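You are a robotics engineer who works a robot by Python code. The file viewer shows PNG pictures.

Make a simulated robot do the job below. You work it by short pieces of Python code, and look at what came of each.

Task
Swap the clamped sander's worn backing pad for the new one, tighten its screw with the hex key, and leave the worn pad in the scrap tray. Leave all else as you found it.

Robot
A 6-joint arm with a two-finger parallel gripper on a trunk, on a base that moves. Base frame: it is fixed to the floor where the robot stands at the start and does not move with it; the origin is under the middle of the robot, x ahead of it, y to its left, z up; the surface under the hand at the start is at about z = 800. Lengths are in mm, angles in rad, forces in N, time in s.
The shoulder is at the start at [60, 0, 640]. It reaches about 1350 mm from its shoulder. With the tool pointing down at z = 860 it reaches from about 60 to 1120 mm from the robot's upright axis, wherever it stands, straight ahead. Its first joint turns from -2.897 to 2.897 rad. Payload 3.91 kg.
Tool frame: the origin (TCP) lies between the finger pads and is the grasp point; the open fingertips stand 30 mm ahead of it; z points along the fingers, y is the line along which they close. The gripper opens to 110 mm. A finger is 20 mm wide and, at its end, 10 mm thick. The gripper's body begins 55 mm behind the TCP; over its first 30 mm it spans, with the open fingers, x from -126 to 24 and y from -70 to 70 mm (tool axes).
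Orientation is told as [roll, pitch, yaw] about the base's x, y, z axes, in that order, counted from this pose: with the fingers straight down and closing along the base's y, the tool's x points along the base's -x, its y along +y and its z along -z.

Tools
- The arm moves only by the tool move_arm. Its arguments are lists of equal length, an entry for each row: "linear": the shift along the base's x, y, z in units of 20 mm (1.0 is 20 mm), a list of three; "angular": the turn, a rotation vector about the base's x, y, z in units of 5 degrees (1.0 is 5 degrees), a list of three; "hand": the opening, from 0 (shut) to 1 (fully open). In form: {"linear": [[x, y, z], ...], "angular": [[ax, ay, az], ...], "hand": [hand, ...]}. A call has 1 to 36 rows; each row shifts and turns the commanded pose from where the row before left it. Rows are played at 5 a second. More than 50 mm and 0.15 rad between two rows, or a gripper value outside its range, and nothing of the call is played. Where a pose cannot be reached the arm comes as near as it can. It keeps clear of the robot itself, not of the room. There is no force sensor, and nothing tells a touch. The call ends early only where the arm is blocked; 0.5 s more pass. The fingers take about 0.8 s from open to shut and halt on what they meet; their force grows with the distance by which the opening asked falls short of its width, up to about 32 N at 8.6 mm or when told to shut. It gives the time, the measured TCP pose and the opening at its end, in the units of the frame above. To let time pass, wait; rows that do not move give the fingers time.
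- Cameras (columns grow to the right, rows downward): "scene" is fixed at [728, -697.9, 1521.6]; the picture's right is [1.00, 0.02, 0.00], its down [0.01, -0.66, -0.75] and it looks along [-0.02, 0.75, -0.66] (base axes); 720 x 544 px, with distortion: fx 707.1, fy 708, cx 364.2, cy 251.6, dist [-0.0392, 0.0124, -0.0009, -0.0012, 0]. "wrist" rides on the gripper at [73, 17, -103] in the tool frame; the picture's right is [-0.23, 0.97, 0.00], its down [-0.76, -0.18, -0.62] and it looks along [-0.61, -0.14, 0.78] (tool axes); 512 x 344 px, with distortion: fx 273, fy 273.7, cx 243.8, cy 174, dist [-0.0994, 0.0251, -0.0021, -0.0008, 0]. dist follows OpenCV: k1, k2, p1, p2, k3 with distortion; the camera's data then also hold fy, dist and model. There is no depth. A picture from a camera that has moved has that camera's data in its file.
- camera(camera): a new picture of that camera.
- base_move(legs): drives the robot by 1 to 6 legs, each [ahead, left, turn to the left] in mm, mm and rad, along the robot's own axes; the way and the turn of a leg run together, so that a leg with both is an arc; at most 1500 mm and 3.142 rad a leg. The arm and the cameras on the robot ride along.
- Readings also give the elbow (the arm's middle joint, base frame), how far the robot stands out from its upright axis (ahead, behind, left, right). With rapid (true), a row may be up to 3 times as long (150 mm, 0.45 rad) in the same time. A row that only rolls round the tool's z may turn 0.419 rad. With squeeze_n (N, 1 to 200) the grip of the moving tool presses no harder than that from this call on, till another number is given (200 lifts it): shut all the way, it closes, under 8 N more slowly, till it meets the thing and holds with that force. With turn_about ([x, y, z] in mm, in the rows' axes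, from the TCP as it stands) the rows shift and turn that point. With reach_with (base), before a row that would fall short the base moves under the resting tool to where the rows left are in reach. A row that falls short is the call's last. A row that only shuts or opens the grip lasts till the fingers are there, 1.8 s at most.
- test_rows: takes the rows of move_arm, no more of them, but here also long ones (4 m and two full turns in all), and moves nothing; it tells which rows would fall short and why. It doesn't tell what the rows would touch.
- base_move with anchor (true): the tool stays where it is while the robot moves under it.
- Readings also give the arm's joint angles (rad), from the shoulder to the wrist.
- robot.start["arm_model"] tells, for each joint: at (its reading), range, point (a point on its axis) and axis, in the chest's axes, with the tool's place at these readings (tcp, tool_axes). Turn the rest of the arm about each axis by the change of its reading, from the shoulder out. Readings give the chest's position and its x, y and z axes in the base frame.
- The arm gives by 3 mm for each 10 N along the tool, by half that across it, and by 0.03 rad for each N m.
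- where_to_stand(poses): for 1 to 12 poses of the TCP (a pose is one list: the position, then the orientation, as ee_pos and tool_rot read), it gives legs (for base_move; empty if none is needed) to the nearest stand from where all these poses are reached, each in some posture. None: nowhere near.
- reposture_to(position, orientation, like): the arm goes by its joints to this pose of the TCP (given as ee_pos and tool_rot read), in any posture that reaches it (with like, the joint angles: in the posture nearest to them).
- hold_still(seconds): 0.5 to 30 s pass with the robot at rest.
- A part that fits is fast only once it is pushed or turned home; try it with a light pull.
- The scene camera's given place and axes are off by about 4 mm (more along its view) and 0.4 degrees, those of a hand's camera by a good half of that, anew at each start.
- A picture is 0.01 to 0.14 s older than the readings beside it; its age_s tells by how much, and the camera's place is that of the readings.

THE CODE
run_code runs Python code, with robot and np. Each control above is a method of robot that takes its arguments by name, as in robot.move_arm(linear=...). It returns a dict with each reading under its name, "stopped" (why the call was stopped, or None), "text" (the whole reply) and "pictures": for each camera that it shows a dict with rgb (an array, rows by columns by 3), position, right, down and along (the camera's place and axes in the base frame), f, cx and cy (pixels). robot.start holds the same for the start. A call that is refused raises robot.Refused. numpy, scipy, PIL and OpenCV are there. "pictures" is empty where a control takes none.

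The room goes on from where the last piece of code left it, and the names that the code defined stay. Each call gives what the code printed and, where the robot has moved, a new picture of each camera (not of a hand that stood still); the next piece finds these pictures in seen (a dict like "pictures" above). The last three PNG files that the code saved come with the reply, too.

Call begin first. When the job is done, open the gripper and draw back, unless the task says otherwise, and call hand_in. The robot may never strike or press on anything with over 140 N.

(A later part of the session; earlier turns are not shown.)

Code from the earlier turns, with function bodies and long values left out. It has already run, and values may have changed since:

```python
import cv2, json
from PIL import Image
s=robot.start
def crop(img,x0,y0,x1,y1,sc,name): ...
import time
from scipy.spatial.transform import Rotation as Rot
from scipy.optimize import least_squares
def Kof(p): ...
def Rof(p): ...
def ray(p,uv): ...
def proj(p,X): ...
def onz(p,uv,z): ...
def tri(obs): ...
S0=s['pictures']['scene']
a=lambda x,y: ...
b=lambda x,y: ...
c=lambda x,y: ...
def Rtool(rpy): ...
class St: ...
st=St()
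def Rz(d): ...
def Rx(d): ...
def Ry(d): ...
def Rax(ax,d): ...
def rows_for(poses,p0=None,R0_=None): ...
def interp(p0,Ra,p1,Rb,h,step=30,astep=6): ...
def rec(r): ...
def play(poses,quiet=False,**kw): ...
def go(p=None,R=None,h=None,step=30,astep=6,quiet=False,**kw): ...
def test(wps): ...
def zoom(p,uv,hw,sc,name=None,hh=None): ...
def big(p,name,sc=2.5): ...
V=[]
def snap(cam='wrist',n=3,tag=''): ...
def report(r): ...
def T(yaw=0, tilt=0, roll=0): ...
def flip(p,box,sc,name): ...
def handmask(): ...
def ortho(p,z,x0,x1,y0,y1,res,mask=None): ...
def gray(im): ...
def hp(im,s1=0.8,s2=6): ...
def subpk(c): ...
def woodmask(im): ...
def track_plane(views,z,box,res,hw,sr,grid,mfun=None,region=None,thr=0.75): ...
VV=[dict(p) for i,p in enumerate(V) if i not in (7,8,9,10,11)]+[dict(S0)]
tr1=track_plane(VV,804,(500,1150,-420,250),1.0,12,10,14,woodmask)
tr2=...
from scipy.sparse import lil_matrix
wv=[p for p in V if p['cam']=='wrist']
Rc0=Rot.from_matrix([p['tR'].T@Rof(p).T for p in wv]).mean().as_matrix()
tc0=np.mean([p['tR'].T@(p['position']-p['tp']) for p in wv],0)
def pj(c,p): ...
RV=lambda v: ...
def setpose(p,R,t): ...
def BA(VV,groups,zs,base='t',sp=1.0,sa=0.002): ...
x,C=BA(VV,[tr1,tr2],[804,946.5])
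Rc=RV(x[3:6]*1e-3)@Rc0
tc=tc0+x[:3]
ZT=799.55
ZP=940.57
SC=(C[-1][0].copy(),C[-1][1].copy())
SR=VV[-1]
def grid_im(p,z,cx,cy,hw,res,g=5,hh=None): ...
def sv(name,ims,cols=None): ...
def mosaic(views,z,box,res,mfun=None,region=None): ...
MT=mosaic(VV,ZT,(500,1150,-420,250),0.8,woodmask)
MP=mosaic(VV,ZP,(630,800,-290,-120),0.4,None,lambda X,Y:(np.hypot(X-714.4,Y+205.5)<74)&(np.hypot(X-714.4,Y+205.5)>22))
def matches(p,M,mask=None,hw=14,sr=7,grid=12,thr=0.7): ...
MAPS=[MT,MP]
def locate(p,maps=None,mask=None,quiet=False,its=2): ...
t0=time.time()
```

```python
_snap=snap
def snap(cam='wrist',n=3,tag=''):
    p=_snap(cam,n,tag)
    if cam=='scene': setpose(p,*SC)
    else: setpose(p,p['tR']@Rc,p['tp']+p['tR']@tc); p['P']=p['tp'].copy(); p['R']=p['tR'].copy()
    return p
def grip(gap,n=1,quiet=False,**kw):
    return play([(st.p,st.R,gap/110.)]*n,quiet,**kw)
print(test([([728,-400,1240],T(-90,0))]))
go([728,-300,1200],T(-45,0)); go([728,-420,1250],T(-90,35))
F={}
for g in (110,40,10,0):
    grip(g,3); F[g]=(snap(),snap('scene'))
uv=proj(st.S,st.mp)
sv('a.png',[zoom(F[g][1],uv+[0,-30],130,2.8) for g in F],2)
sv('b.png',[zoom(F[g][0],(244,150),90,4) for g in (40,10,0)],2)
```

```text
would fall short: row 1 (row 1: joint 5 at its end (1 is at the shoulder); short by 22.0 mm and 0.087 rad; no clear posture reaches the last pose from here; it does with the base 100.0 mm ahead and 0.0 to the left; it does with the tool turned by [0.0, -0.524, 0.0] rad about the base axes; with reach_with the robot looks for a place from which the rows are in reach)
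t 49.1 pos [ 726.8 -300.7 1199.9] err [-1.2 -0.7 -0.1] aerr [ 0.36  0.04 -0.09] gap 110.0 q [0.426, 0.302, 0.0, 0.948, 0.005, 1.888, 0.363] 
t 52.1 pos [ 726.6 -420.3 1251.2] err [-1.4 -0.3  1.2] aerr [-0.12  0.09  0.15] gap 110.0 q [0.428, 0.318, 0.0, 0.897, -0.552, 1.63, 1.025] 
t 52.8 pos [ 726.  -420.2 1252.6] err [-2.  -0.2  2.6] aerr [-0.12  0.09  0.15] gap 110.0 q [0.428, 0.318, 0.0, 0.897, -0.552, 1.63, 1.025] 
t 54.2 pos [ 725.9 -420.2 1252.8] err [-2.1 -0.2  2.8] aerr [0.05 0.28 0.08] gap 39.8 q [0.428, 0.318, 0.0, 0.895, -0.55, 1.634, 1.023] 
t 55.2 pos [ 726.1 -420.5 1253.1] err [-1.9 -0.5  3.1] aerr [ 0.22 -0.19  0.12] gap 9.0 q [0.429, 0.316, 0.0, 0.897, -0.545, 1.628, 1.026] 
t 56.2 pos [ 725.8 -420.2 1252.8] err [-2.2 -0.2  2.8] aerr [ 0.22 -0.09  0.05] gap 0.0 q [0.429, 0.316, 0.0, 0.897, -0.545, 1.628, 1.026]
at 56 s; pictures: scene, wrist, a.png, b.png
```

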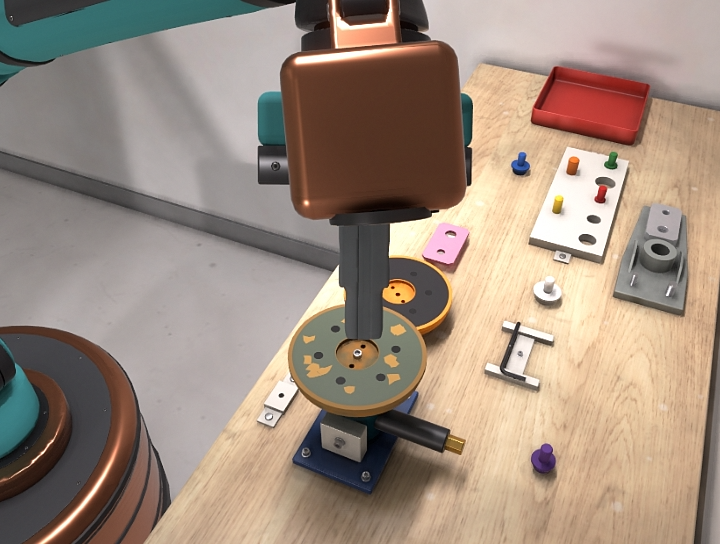

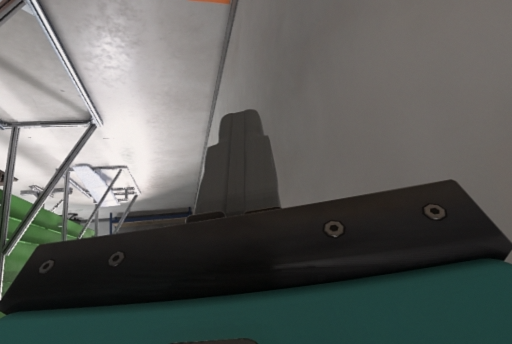

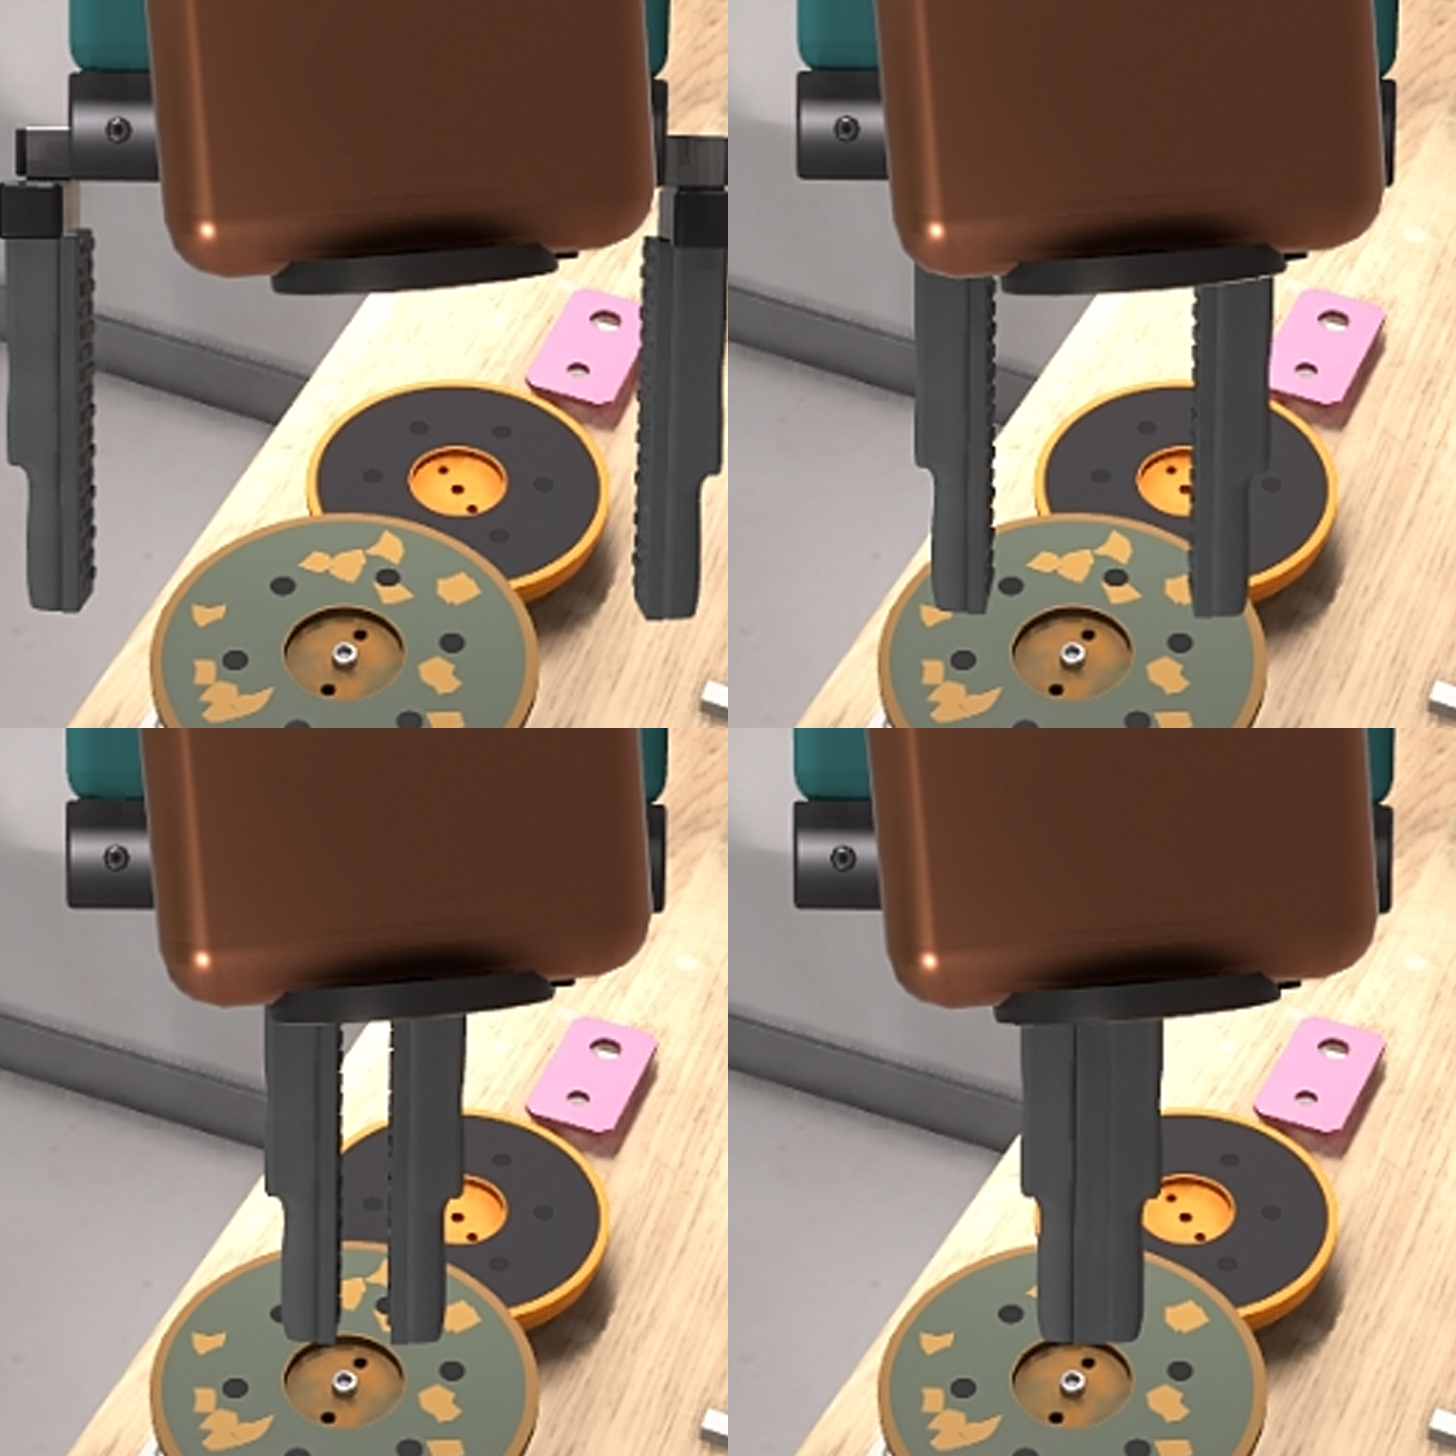

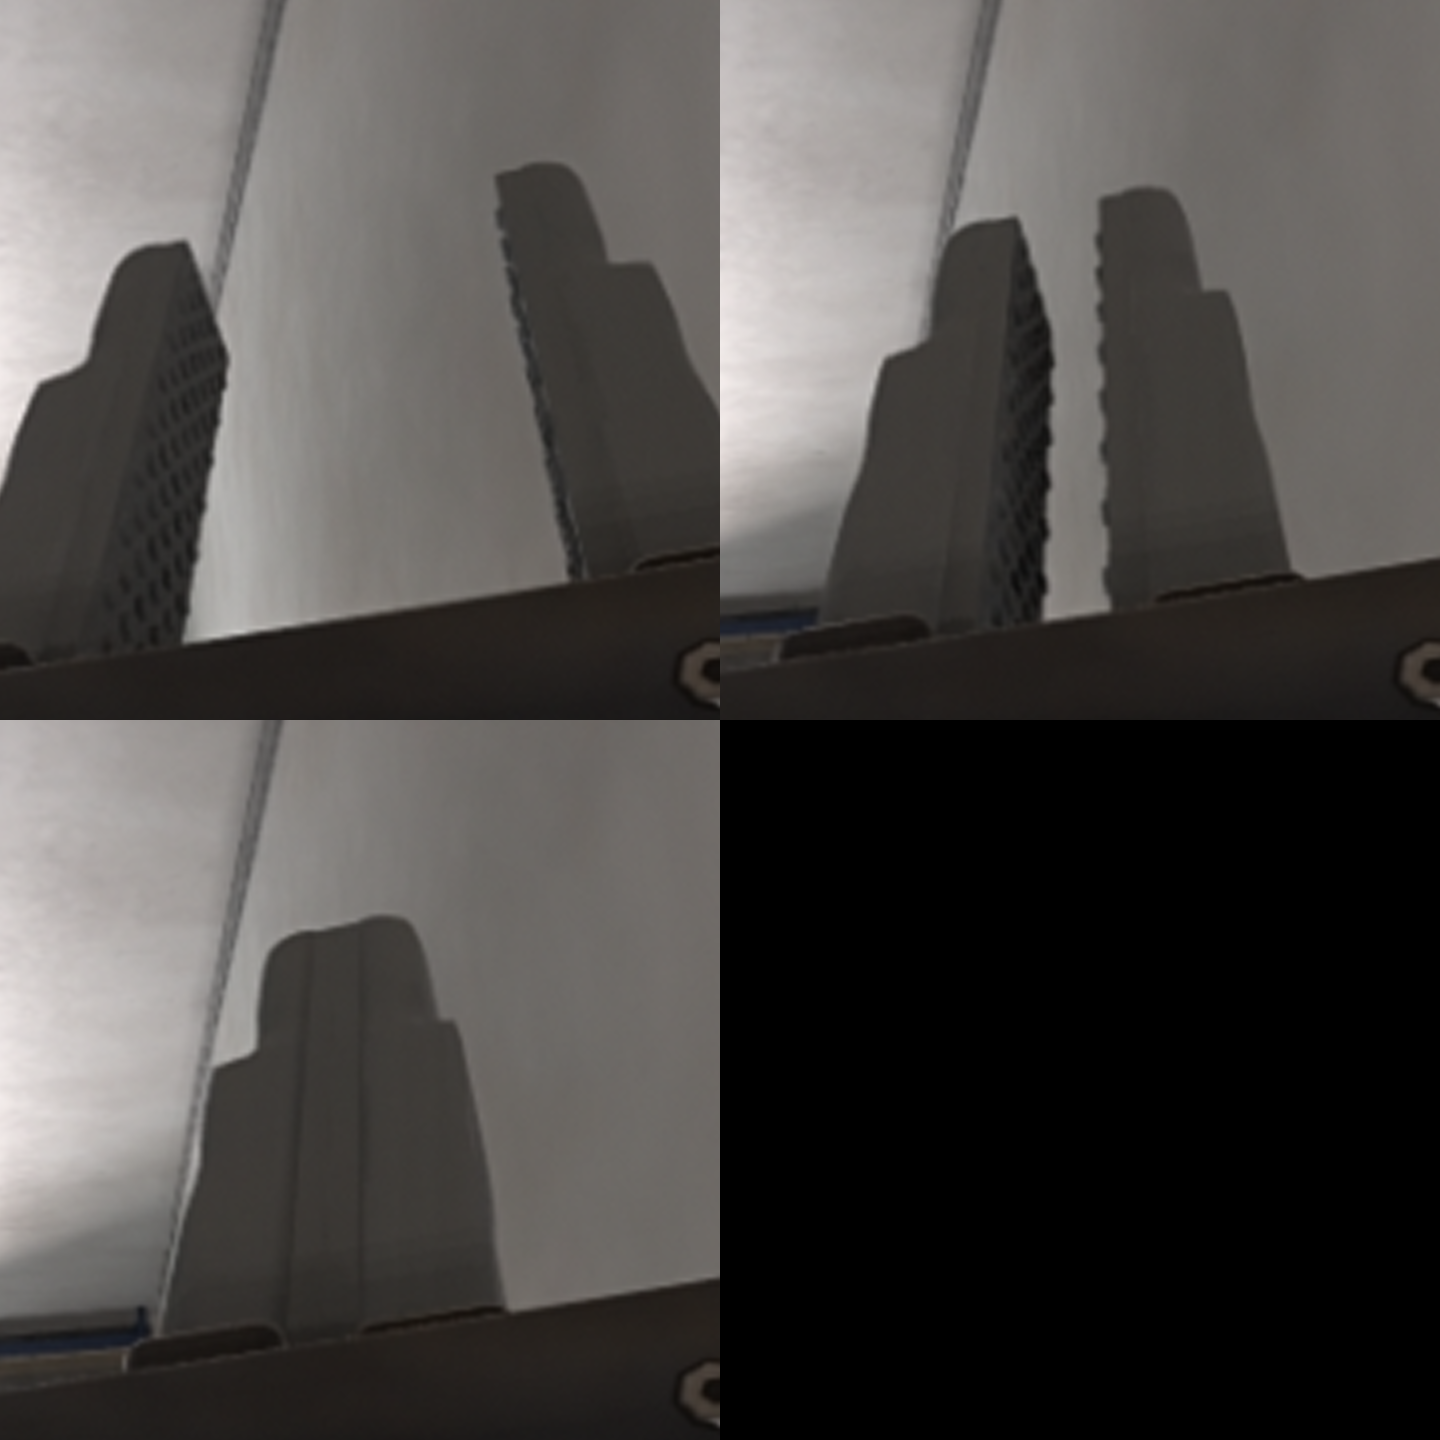

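```python
def tproj(Xt,p=None):
    p=p or st.W
    return pj((np.array(Xt,float).reshape(-1,3)-tc)@Rc,p)
def zov(p,uv,hw,sc,polys=(),pts=(),hh=None,col=(0,255,0)):
    hh=hh or hw; im=zoom(p,uv,hw,sc,None,hh); o=np.array([hw-uv[0],hh-uv[1]])
    for q in polys: cv2.polylines(im,[np.round((np.array(q)+o)*sc*16).astype(np.int32)],False,col,1,cv2.LINE_AA,4)
    for q in pts: cv2.circle(im,tuple(np.round((np.array(q)+o)*sc*16).astype(int)),40,(255,0,0),-1,cv2.LINE_AA,4)
    return im
def fpoly(g):
    return [np.array([(10,s_*g/2,-30),(10,s_*g/2,30),(-10,s_*g/2,30),(-10,s_*g/2,-30)]) for s_ in(-1,1)]+[np.array([(10,s_*g/2,30),(10,s_*(g/2+10),30),(10,s_*(g/2+10),10)]) for s_ in(-1,1)]
ims=[zov(F[g][0],(244,130),60,6,[tproj(q) for q in fpoly(g)]) for g in (40,10)]
ims+=[zov(V[3],uv,60,6,[tproj(q) for q in fpoly(110)]) for uv in ((140,160),(360,115))]
sv('a.png',ims,2)
```

```text
at 56 s; pictures: a.png
```

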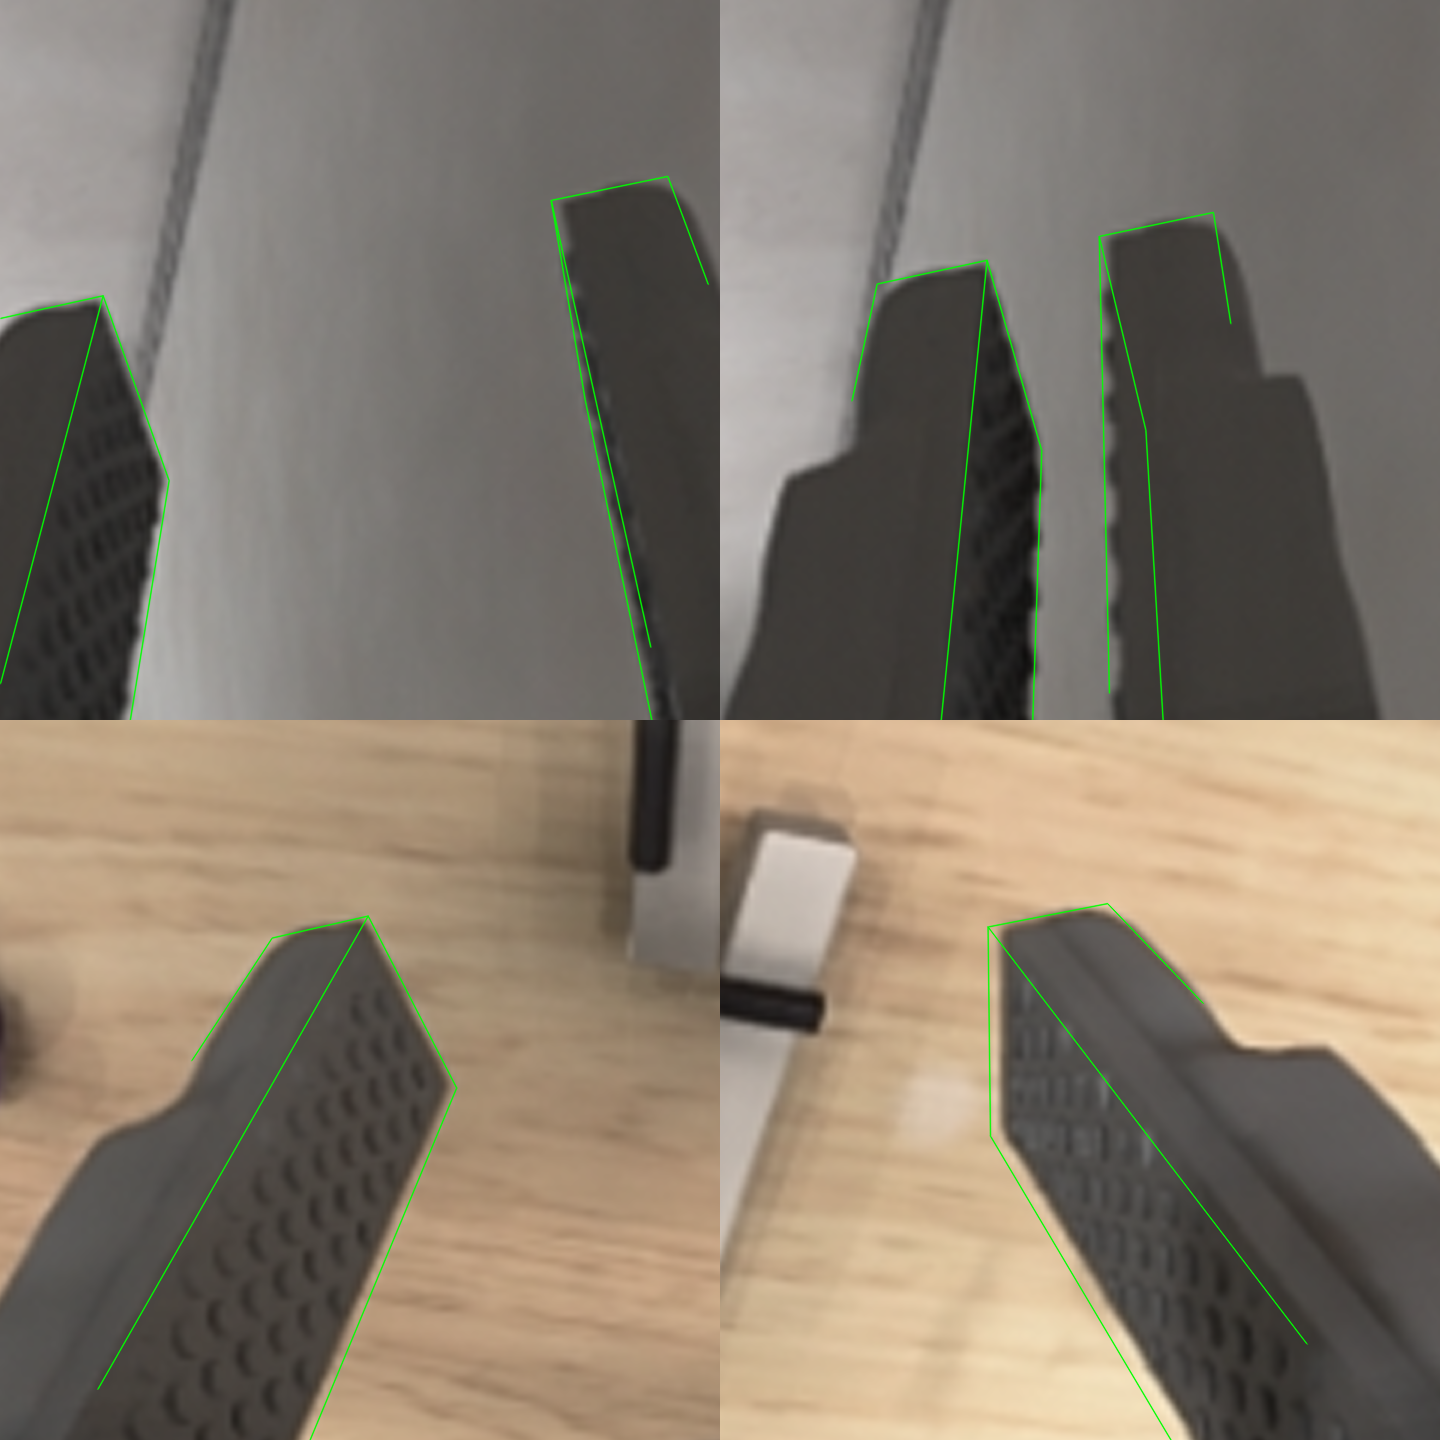

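```python
grip(110,2,True)
go([800,-200,1100],T(-30,10)); go([930,-90,900],T(-22,0)); go([945,-100,858],T(-22,0)); k1=locate(snap())
go([930,-100,900],T(-22,0),quiet=True); go([925,-110,900],T(-112,0),quiet=True); go([918,-100,870],T(-112,25)); k2=locate(snap())
go([900,-150,868],T(-112,10)); k3=locate(snap())
big(k1,'a.png');big(k2,'b.png');big(k3,'c.png')
```

```text
t 60.4 pos [ 795.9 -200.8 1102.3] err [-4.1 -0.8  2.3] aerr [-0.15  0.19 -0.12] gap 110.0 q [0.255, 0.237, 0.0, 1.23, -0.051, 1.504, 0.271] 
t 63.1 pos [926.1 -89.4 901.8] err [-3.9  0.6  1.8] aerr [0.13 0.01 0.06] gap 110.0 q [0.103, 0.485, 0.0, 1.227, 0.002, 1.424, 0.279] 
t 64.0 pos [942.6 -99.4 860.4] err [-2.4  0.6  2.4] aerr [0.17 0.12 0.06] gap 110.0 q [0.113, 0.524, 0.0, 1.239, 0.003, 1.375, 0.267] 
  loc 31 [120, 0] px 0.14 P [ 942.83 -100.17  860.59] -cmd [-2.17 -0.17  2.59] [3.22 3.28 2.16] sd [0.1  0.07 0.08]
t 69.8 pos [ 915.  -101.4  871.9] err [-3.  -1.4  1.9] aerr [ 0.18  0.09 -0.09] gap 110.0 q [0.024, 0.525, 0.0, 1.25, -0.405, 1.531, 1.984] 
  loc 32 [331, 0] px 0.09 P [ 914.6  -101.23  872.3 ] -cmd [-3.4  -1.23  2.3 ] [ 1.12  2.74 -3.2 ] sd [0.07 0.05 0.06]
t 71.0 pos [ 898.3 -150.9  869.8] err [-1.7 -0.9  1.8] aerr [-0.09  0.16 -0.03] gap 110.0 q [0.138, 0.471, 0.0, 1.311, -0.173, 1.403, 1.85] 
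  loc 33 [221, 0] px 0.12 P [ 898.02 -150.75  870.86] -cmd [-1.98 -0.75  2.86] [-0.64  4.04 -1.02] sd [0.06 0.06 0.05]
at 71 s; pictures: scene, wrist, a.png, b.png, c.png
```

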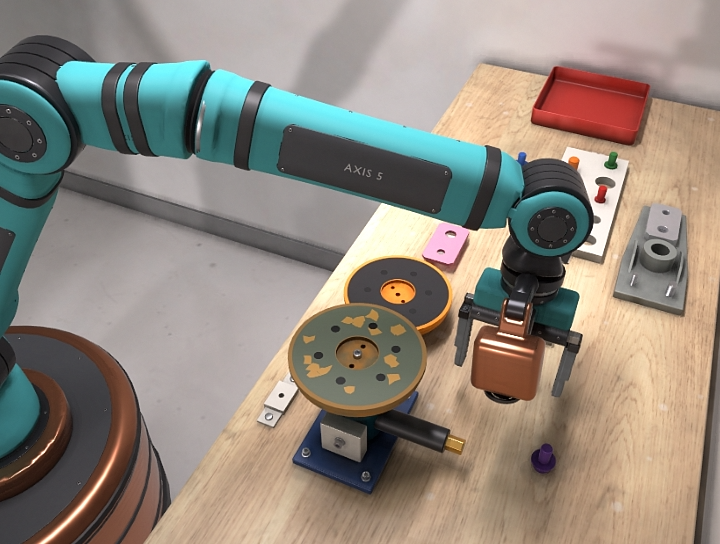

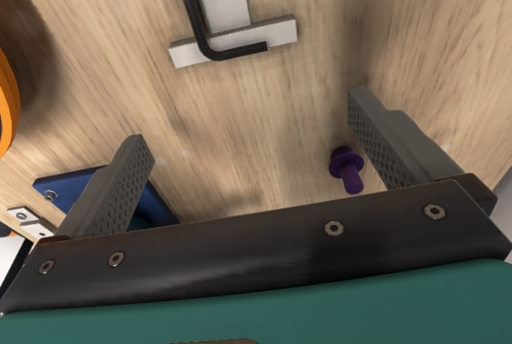

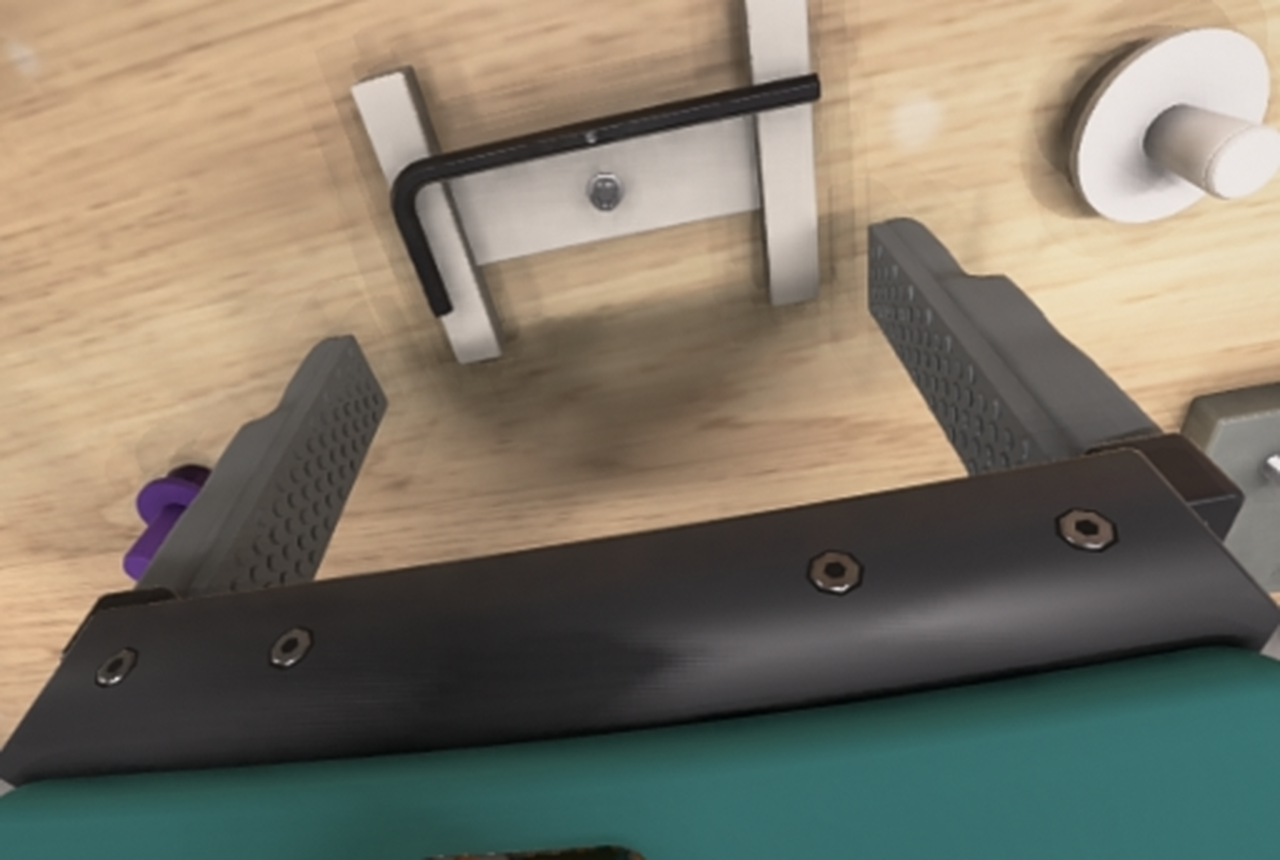

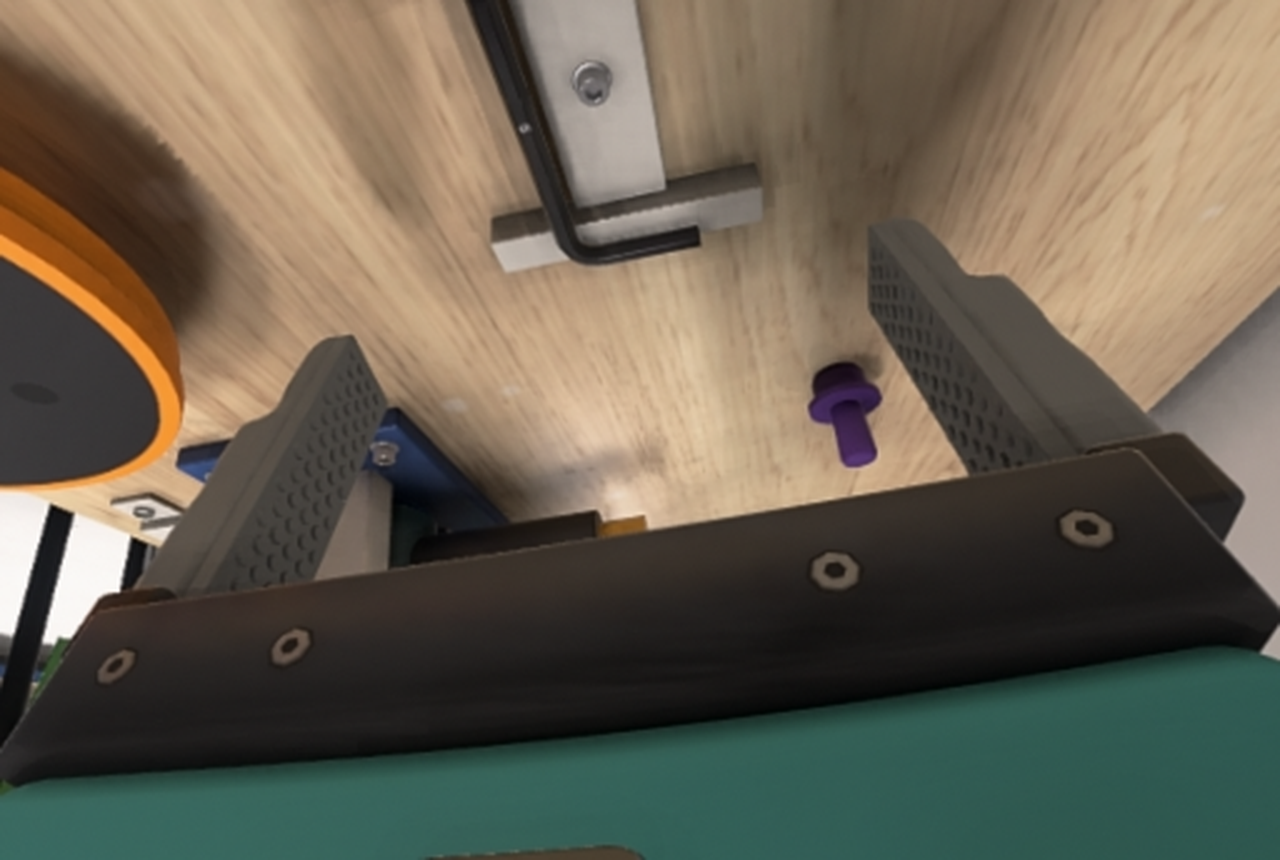

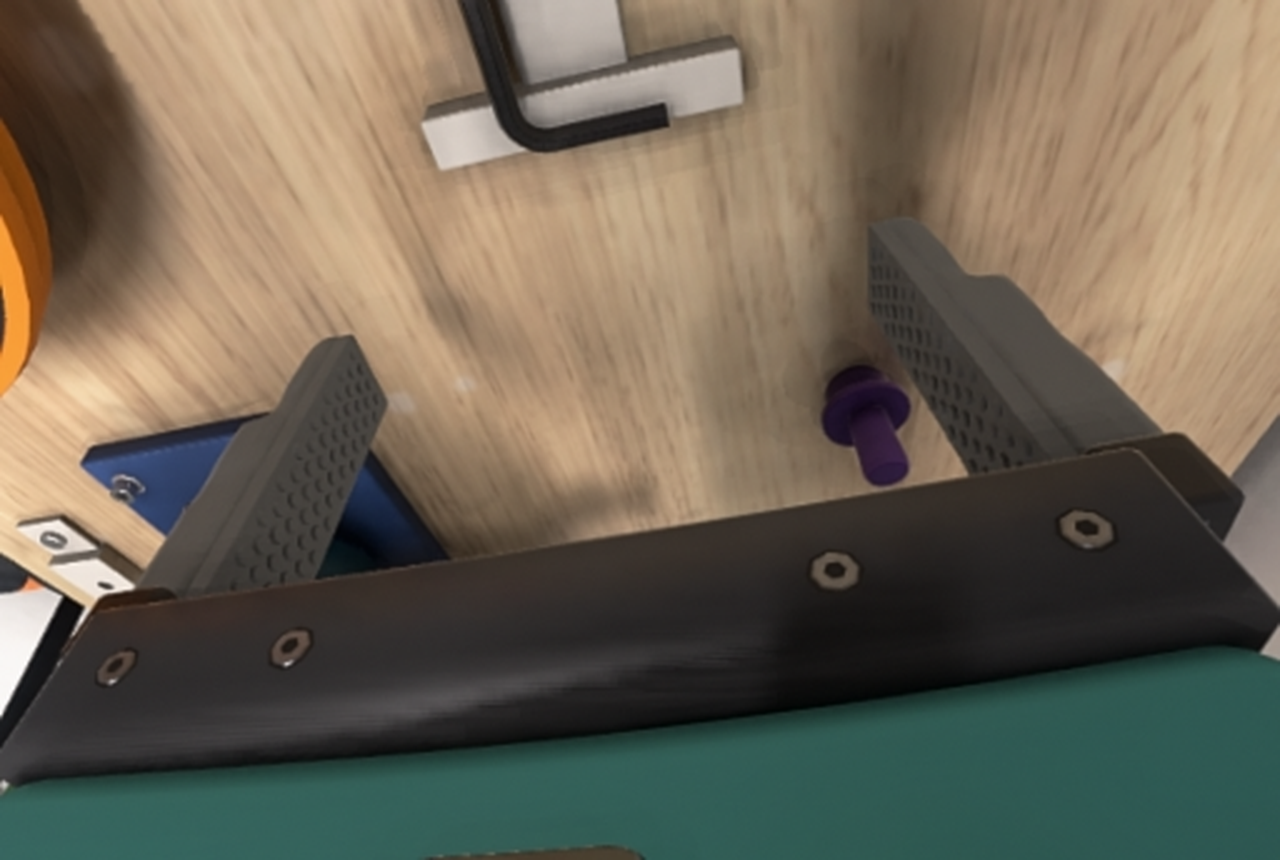

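```python
def gam(im,g=0.5): return (255*(im/255.)**g).astype(np.uint8)
sv('a.png',[gam(zoom(k1,(185,90),35,10)),gam(zoom(k1,(300,45),35,10)),gam(zoom(k2,(250,85),35,10)),gam(zoom(k3,(235,40),35,10))],2)
from scipy.ndimage import map_coordinates
def edges_across(p,P0,d,n,hw=7,L=4):
    # silhouette edges of a dark bar, measured along n (3D unit) about P0, averaged along d
    ts=np.arange(-hw,hw,0.05); g=gray(p['rgb']); prof=0
    for l in np.linspace(-L,L,17):
        uv=proj(p,P0+l*d+ts[:,None]*n); prof=prof+map_coordinates(g,[uv[:,1],uv[:,0]],order=3)/17
    gr=np.gradient(prof); i=np.argmin(gr); j=np.argmax(gr); return ts[i],ts[j]
dl=np.array([929.5-897.5,-40+118,0]); dl/=np.linalg.norm(dl); ds=np.array([dl[1],-dl[0],0]); print(dl,np.degrees(np.arctan2(dl[1],dl[0])))
for P0 in (np.array([919,-66,813.5]),np.array([905,-100,813.5])):
  for p in (k1,k2,V[3],V[2],V[22],V[4],SR):
    v=P0-p['position']; v-=dl*(v@dl); v/=np.linalg.norm(v); n=np.cross(dl,v); n*=np.sign(n@ds)
    uv=proj(p,P0)
    if uv[1]<8: continue
    e=edges_across(p,P0,dl,n); print(p.get('id'),'view angle %.1f'%np.degrees(np.arctan2(v@ds,-v[2])),'w %.2f c %.2f'%(e[1]-e[0],(e[0]+e[1])/2))
  print()
```

```text
[0.38 0.93 0.  ] 67.69379494509236
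31 view angle 13.2 w 5.35 c 0.57
32 view angle -12.3 w 7.20 c 2.30
3 view angle 21.0 w 4.90 c 0.30
2 view angle 15.8 w 5.25 c 0.52
22 view angle 25.9 w 4.95 c -0.03
4 view angle 38.7 w 7.45 c -1.23
None view angle -5.5 w 7.05 c 2.02

31 view angle 13.2 w 5.20 c 0.20
32 view angle -12.3 w 7.10 c 1.90
3 view angle 21.0 w 5.25 c -0.03
2 view angle 15.8 w 5.05 c 0.17
22 view angle 25.9 w 4.90 c -0.10
4 view angle 38.7 w 7.40 c -1.60
None view angle -5.5 w 7.10 c 1.70
at 71 s; pictures: a.png
```

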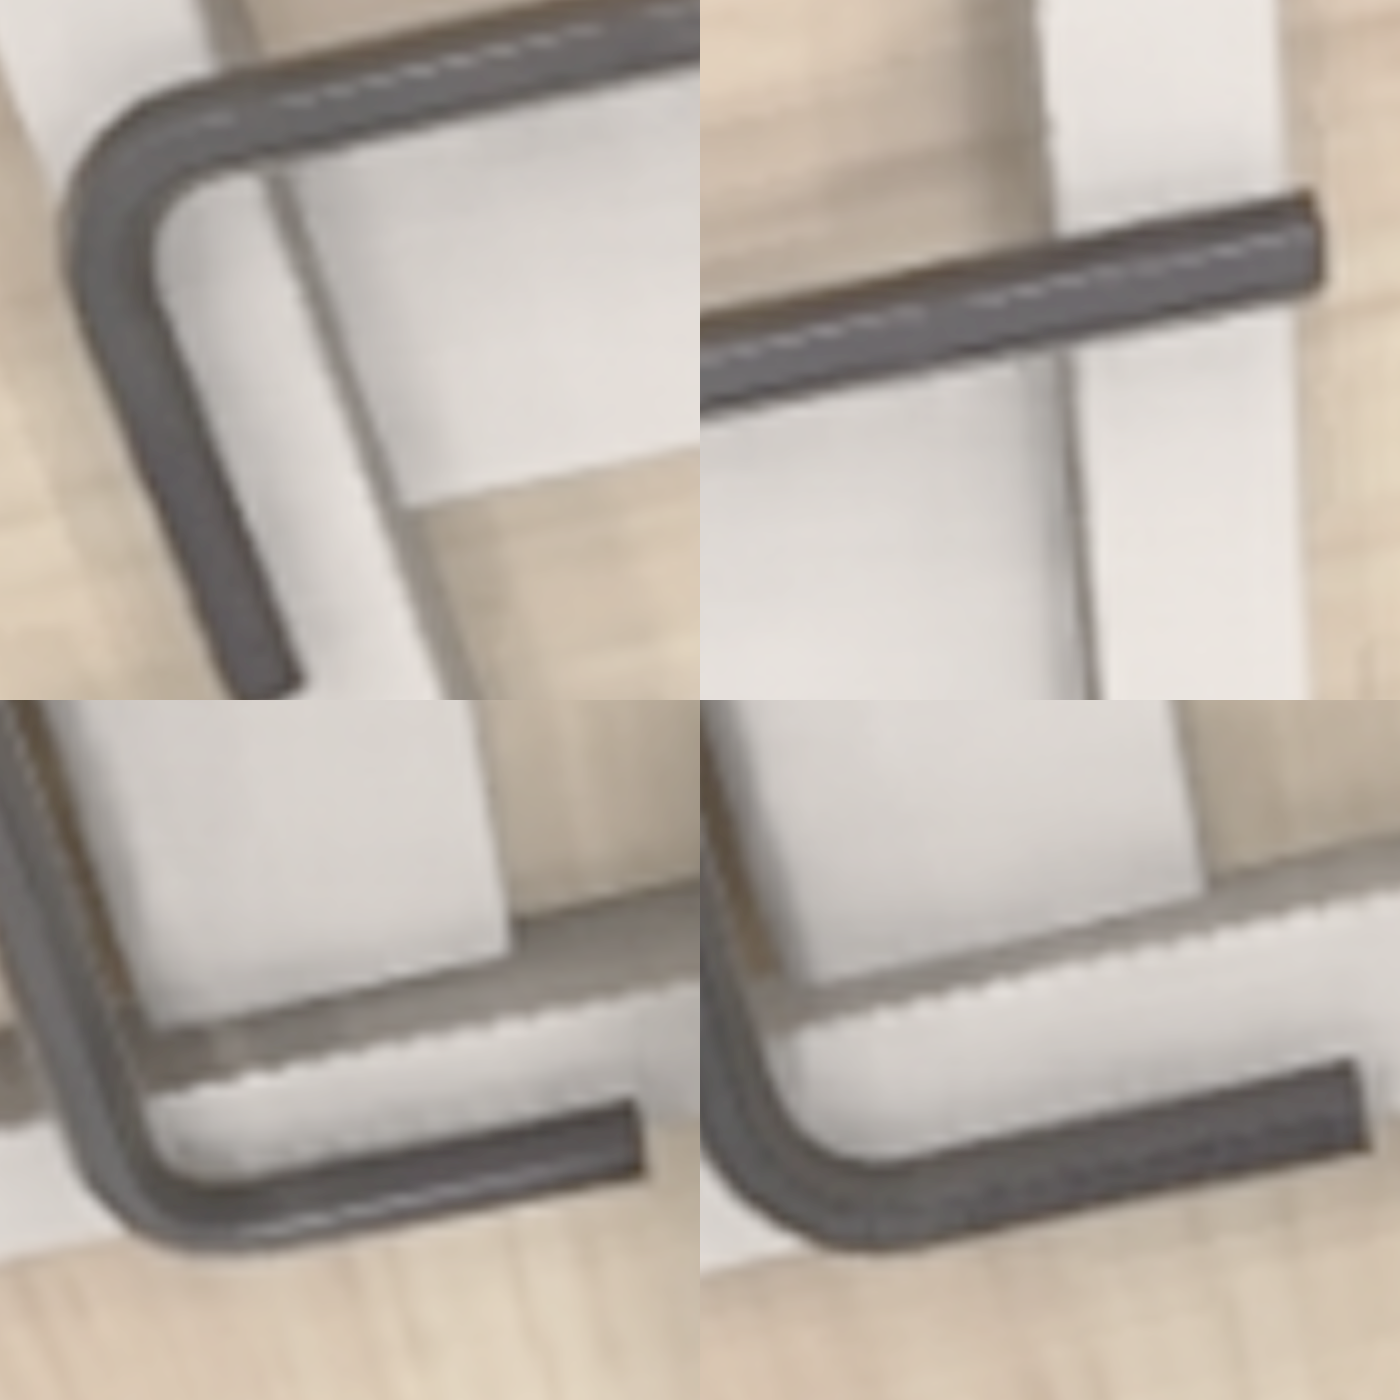

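```python
SX=np.array([714.4,-205.5,939.5])
go([900,-120,1010],T(-112,0),quiet=True); go([800,-180,1020],T(-60,0),quiet=True)
def look_screw(yaw,z=980,off=42,X=None,n=5,quiet=True):
    X=SX if X is None else X
    R=T(yaw,0); p=np.array([X[0],X[1],z])+R@np.array([-off,-10,0])
    go(p,R,quiet=quiet); return locate(snap(n=n))
hs=[look_screw(y) for y in (-60,0,60)]
sv('a.png',[grid_im(p,939.5,714.4,-205.5,10,0.04,2) for p in hs+[V[1],V[21],V[18]]],3)
```

```text
loc 34 [327, 174] px 0.08 P [ 723.54 -248.71  982.4 ] -cmd [-3.2  -1.84  2.4 ] [ 3.83 -1.28  0.34] sd [0.02 0.02 0.03]
  loc 35 [201, 176] px 0.08 P [ 754.97 -217.45  981.93] -cmd [-1.43 -1.95  1.93] [ 3.46 -1.24  5.09] sd [0.02 0.02 0.04]
  loc 36 [218, 187] px 0.10 P [ 741.7  -175.98  982.99] -cmd [-2.36 -1.85  2.99] [-0.25  3.92 -1.3 ] sd [0.02 0.03 0.06]
at 81 s; pictures: scene, wrist, a.png
```

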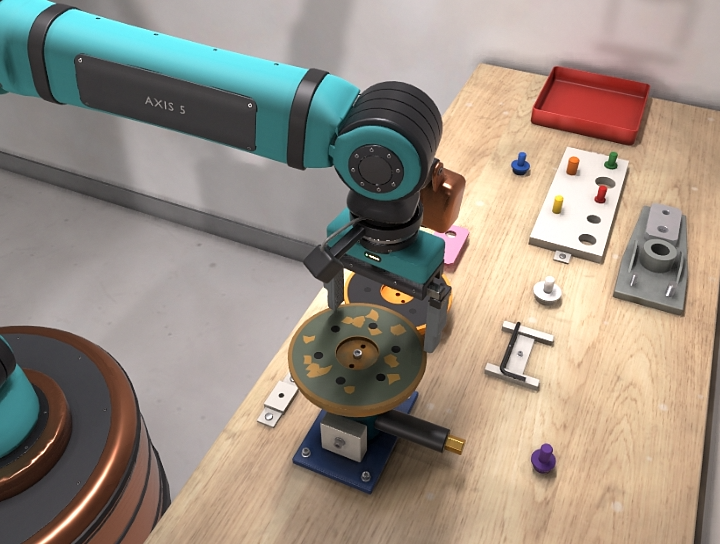

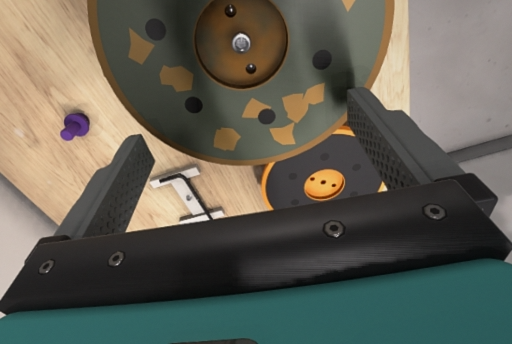

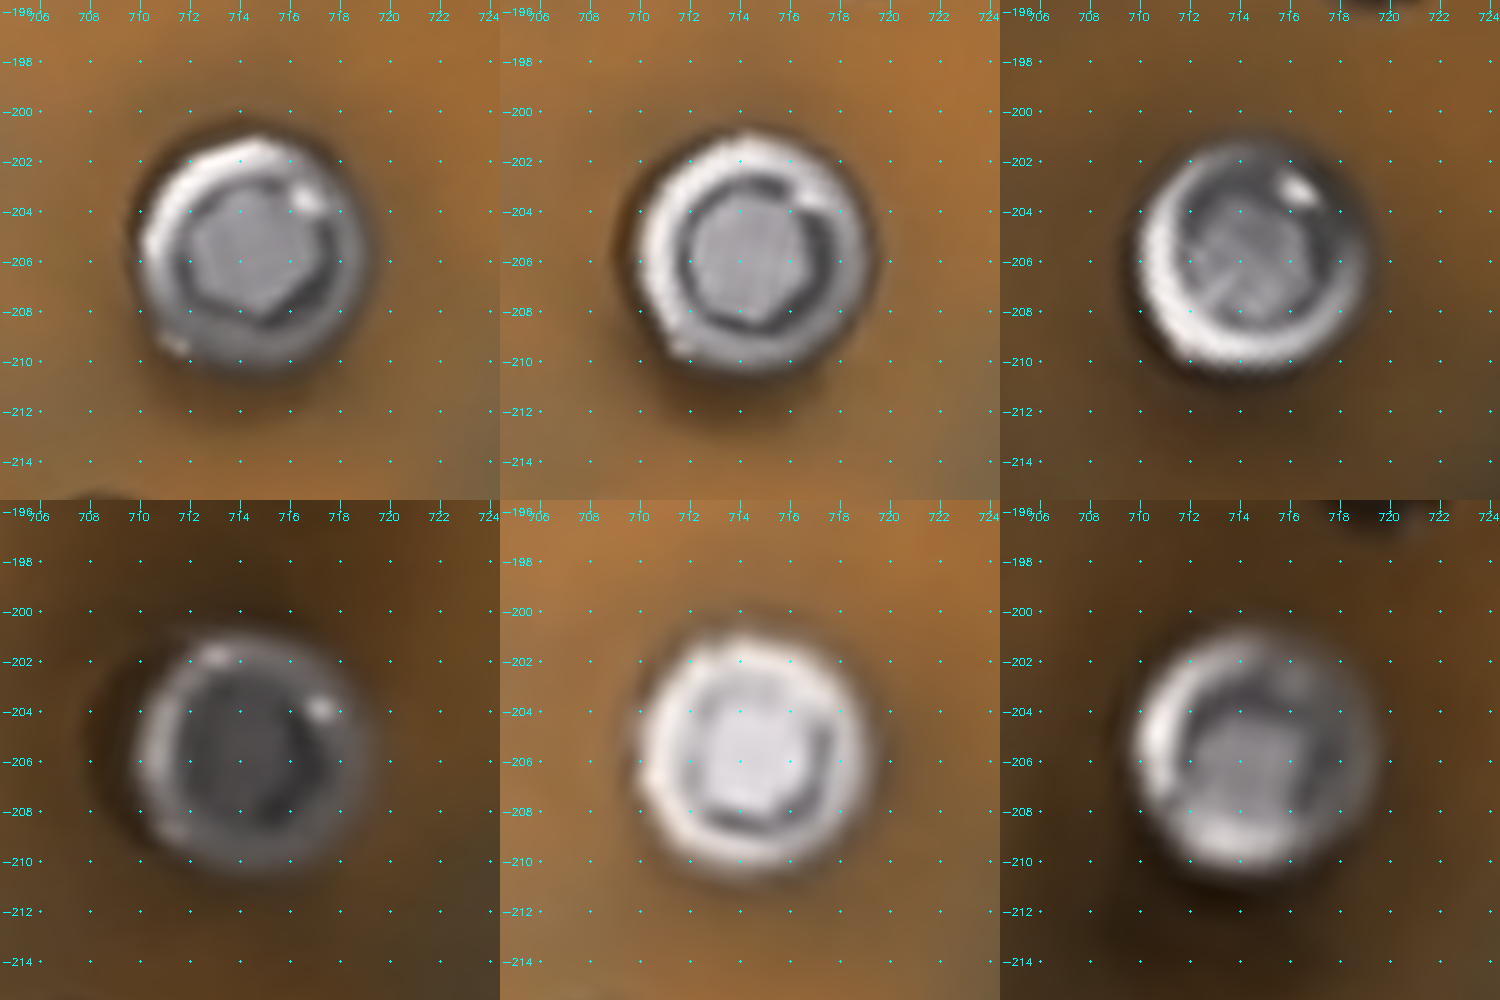

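```python
def polar(p,X,rs,nt=120):
    th=np.arange(nt)*2*np.pi/nt; P=np.stack([X[0]+rs[:,None]*np.cos(th),X[1]+rs[:,None]*np.sin(th),np.full((len(rs),nt),X[2])],-1)
    uv=proj(p,P.reshape(-1,3)); return map_coordinates(gray(p['rgb']),[uv[:,1],uv[:,0]],order=3).reshape(len(rs),nt),th
def hexang(ps,X):
    rs=np.arange(1.6,4.1,0.2); tot=0
    for p in ps:
        g,th=polar(p,X,rs); g=np.log(np.maximum(g,10)); c=(g*np.exp(6j*th)).mean(1); m=g.mean(1); w=-np.gradient(m,rs)
        w[(rs<2.7)|(rs>3.7)]=0; w=np.minimum(w,0)
        z=(c*w).sum(); tot+=z; print('   ',p['id'],'%.1f'%(np.degrees(np.angle(z))/6%60),'%.3f'%abs(z),end=';')
    a_=np.degrees(np.angle(tot))/6%60; print(' => corner at %.1f'%a_); return a_
hexang(hs+[V[1],V[21],V[18],V[16],V[17],V[15]],SX)
am=s['arm_model']; AX=np.array(am['axis']); PT=np.array(am['point']); Q0=np.array(am['at']); RNG=np.array(am['range']); TCP0=np.array(am['tcp']); TA0=np.array(am['tool_axes']).T
CH=np.array([62.3,-1,639.3]); CR=Rot.from_rotvec([0.0003,0.003,0]).as_matrix(); JI=[0,1,3,4,5,6]
def fk(q,full=False):
    R=np.eye(3); t=np.zeros(3); pts=[]; axs=[]
    for j in range(7):
        pts.append(CH+CR@(R@PT[j]+t)); axs.append(CR@R@AX[j])
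        if j==2: continue
        Rj=RV(AX[j]/np.linalg.norm(AX[j])*(q[j]-Q0[j])); t=t+R@(PT[j]-Rj@PT[j]); R=R@Rj
    P=CH+CR@(R@TCP0+t); Rt=CR@R@TA0
    return (P,Rt,np.array(pts),np.array(axs)) if full else (P,Rt)
def ik(P,R,q0):
    q=np.array(q0,float)
    for it in range(100):
        p,Rt,pts,axs=fk(q,True); e=np.r_[P-p,300*Rot.from_matrix(R@Rt.T).as_rotvec()]
        if np.linalg.norm(e)<0.01: break
        J=np.array([np.r_[np.cross(axs[j],p-pts[j]),300*axs[j]] for j in JI]).T
        d=J.T@np.linalg.solve(J@J.T+25*np.eye(6),e); q[JI]+=d*min(1,0.3/np.abs(d).max())
    return q,np.linalg.norm(e)
for p in V[::4]:
    P,Rt=fk(p['q']); print(p['id'],P-p.get('P',p['tp']),Rot.from_matrix(Rt@p['tR'].T).as_rotvec()*1e3)
```

```text
34 8.7 0.033;    35 9.6 0.049;    36 18.2 0.082;    1 54.8 0.049;    21 11.1 0.021;    18 21.8 0.038;    16 55.3 0.005;    17 8.1 0.027;    15 50.7 0.067; => corner at 8.6
0 [-2.7  -0.02  3.41] [ 0.17 -3.97  0.92]
4 [-3.34 -0.13  1.88] [ 0.94 -3.13 -1.08]
8 [-0.92 -0.11  0.3 ] [-1.19 -1.71 -2.35]
12 [-1.17  0.94  0.85] [ 2.4  -0.52  1.22]
16 [-3.73 -2.25  4.33] [-1.38 -0.45 -2.35]
20 [-3.87 -1.99  4.65] [-3.26 -2.95  0.07]
24 [-4.12 -0.3   2.11] [-0.99 -2.81 -2.28]
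28 [-4.66  0.68  2.59] [-2.89 -4.42 -0.14]
32 [-3.82 -0.92  5.4 ] [-1.7  -4.12 -1.19]
36 [-2.88 -0.7   3.03] [-1.01 -3.69  0.18]
at 81 s; pictures: none, as the robot has not moved
```

```python
def boxpts(x,y,z): return np.array([(a_,b_,c_) for a_ in x for b_ in y for c_ in z],float)
def handmask(g,extra=()):
    m=np.full((344,512),255,np.uint8)
    cv2.fillPoly(m,[np.array([(0,300),(34,236),(256,204),(456,174),(512,235),(512,344),(0,344)])],0)
    for s_ in (-1,1):
        for bx in (boxpts((-11.5,11.5),(s_*(g/2-1),s_*(g/2+12.5)),(-40,31.5)),boxpts((-12,12),(s_*(g/2-1),s_*(g/2+17)),(-45,5)),boxpts((-14,14),(s_*(g/2-1),s_*(g/2+19)),(-45,-36))):
            cv2.fillConvexPoly(m,cv2.convexHull(np.round(tproj(bx)).astype(np.int32)),0)
    for e in extra: cv2.fillConvexPoly(m,cv2.convexHull(np.round(tproj(e)).astype(np.int32)),0)
    return m
st.extra=()
def loc(n=2,quiet=False,maps=None):
    p=snap(n=n); locate(p,maps,handmask(max(p['gap'],0),st.extra),quiet); st.P=p['P']; st.TR=p['R']; return p
st.off=np.array([-2,-1.5,2.2]); st.aoff=np.zeros(3)
def goT(P,R=None,pt=(0,0,0),tol=0.2,atol=0.004,its=5,quiet=False,step=20,**kw):
    # bring tool point pt to P (true, by the camera) with orientation R
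    R=st.tR if R is None else R; st.tR=R; P=np.array(P,float); pt=np.array(pt,float)
    for i in range(its):
        Rcmd=RV(-st.aoff)@R
        go(P-R@pt-st.off,Rcmd,step=step,quiet=True,**kw); p=loc(quiet=True)
        e=p['P']+p['R']@pt-P; ea=Rot.from_matrix(p['R']@R.T).as_rotvec()
        if not quiet: print('  goT',i,'err',e,'mrad',ea*1e3,'n',p['n'],'off',p['P']-st.p)
        if np.linalg.norm(e)<tol and np.linalg.norm(ea)<atol: break
        if i<its-1:
            g=1.0 if i==0 else 0.7
            if np.linalg.norm(ea)>atol: st.aoff=st.aoff+g*ea; st.off=st.off+g*(p['P']-(P-R@pt))
            else: st.off=st.off+g*e
    return p
go([714,-205,990],T(0,0)); grip(14,3)
p=goT([714.4,-205.5,975],T(0,0),its=8)
big(p,'a.png')
```

```text
t 84.1 pos [ 713.3 -205.9  991.1] err [-0.7 -0.9  1.1] aerr [ 0.   -0.23  0.23] gap 110.0 q [0.307, 0.145, 0.0, 1.546, 0.003, 1.445, -0.311] 
t 85.5 pos [ 713.3 -206.3  990.7] err [-0.7 -1.3  0.7] aerr [0.17 0.06 0.11] gap 14.0 q [0.307, 0.145, 0.0, 1.545, 0.003, 1.449, -0.312] 
  goT 0 err [ 1.02  0.27 -0.29] mrad [4.31 0.12 4.23] n 373 off [-0.98 -1.23  1.91]
  goT 1 err [-0.36 -0.34 -0.19] mrad [-2.75 -0.73 -3.2 ] n 371 off [-1.35 -1.57  1.72]
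  goT 2 err [-0.32 -0.25 -0.26] mrad [-3.97 -0.42 -4.39] n 365 off [-1.56 -1.71  1.52]
  goT 3 err [ 0.71 -0.36  0.04] mrad [5.75 1.31 4.18] n 373 off [-0.75 -1.99  1.63]
  goT 4 err [0.61 0.05 0.76] mrad [-1.01  1.8  -2.99] n 376 off [-0.36 -1.84  2.38]
  goT 5 err [-0.44 -0.74 -0.28] mrad [-2.    1.37 -4.36] n 368 off [-0.99 -2.59  1.88]
  goT 6 err [-0.44  0.32  0.04] mrad [-1.56  2.76  3.08] n 364 off [-1.29 -2.05  2.  ]
  goT 7 err [ 0.6  -0.25 -0.56] mrad [-1.01  0.06  4.25] n 366 off [-0.56 -2.4   1.43]
at 90 s; pictures: scene, wrist, a.png
```

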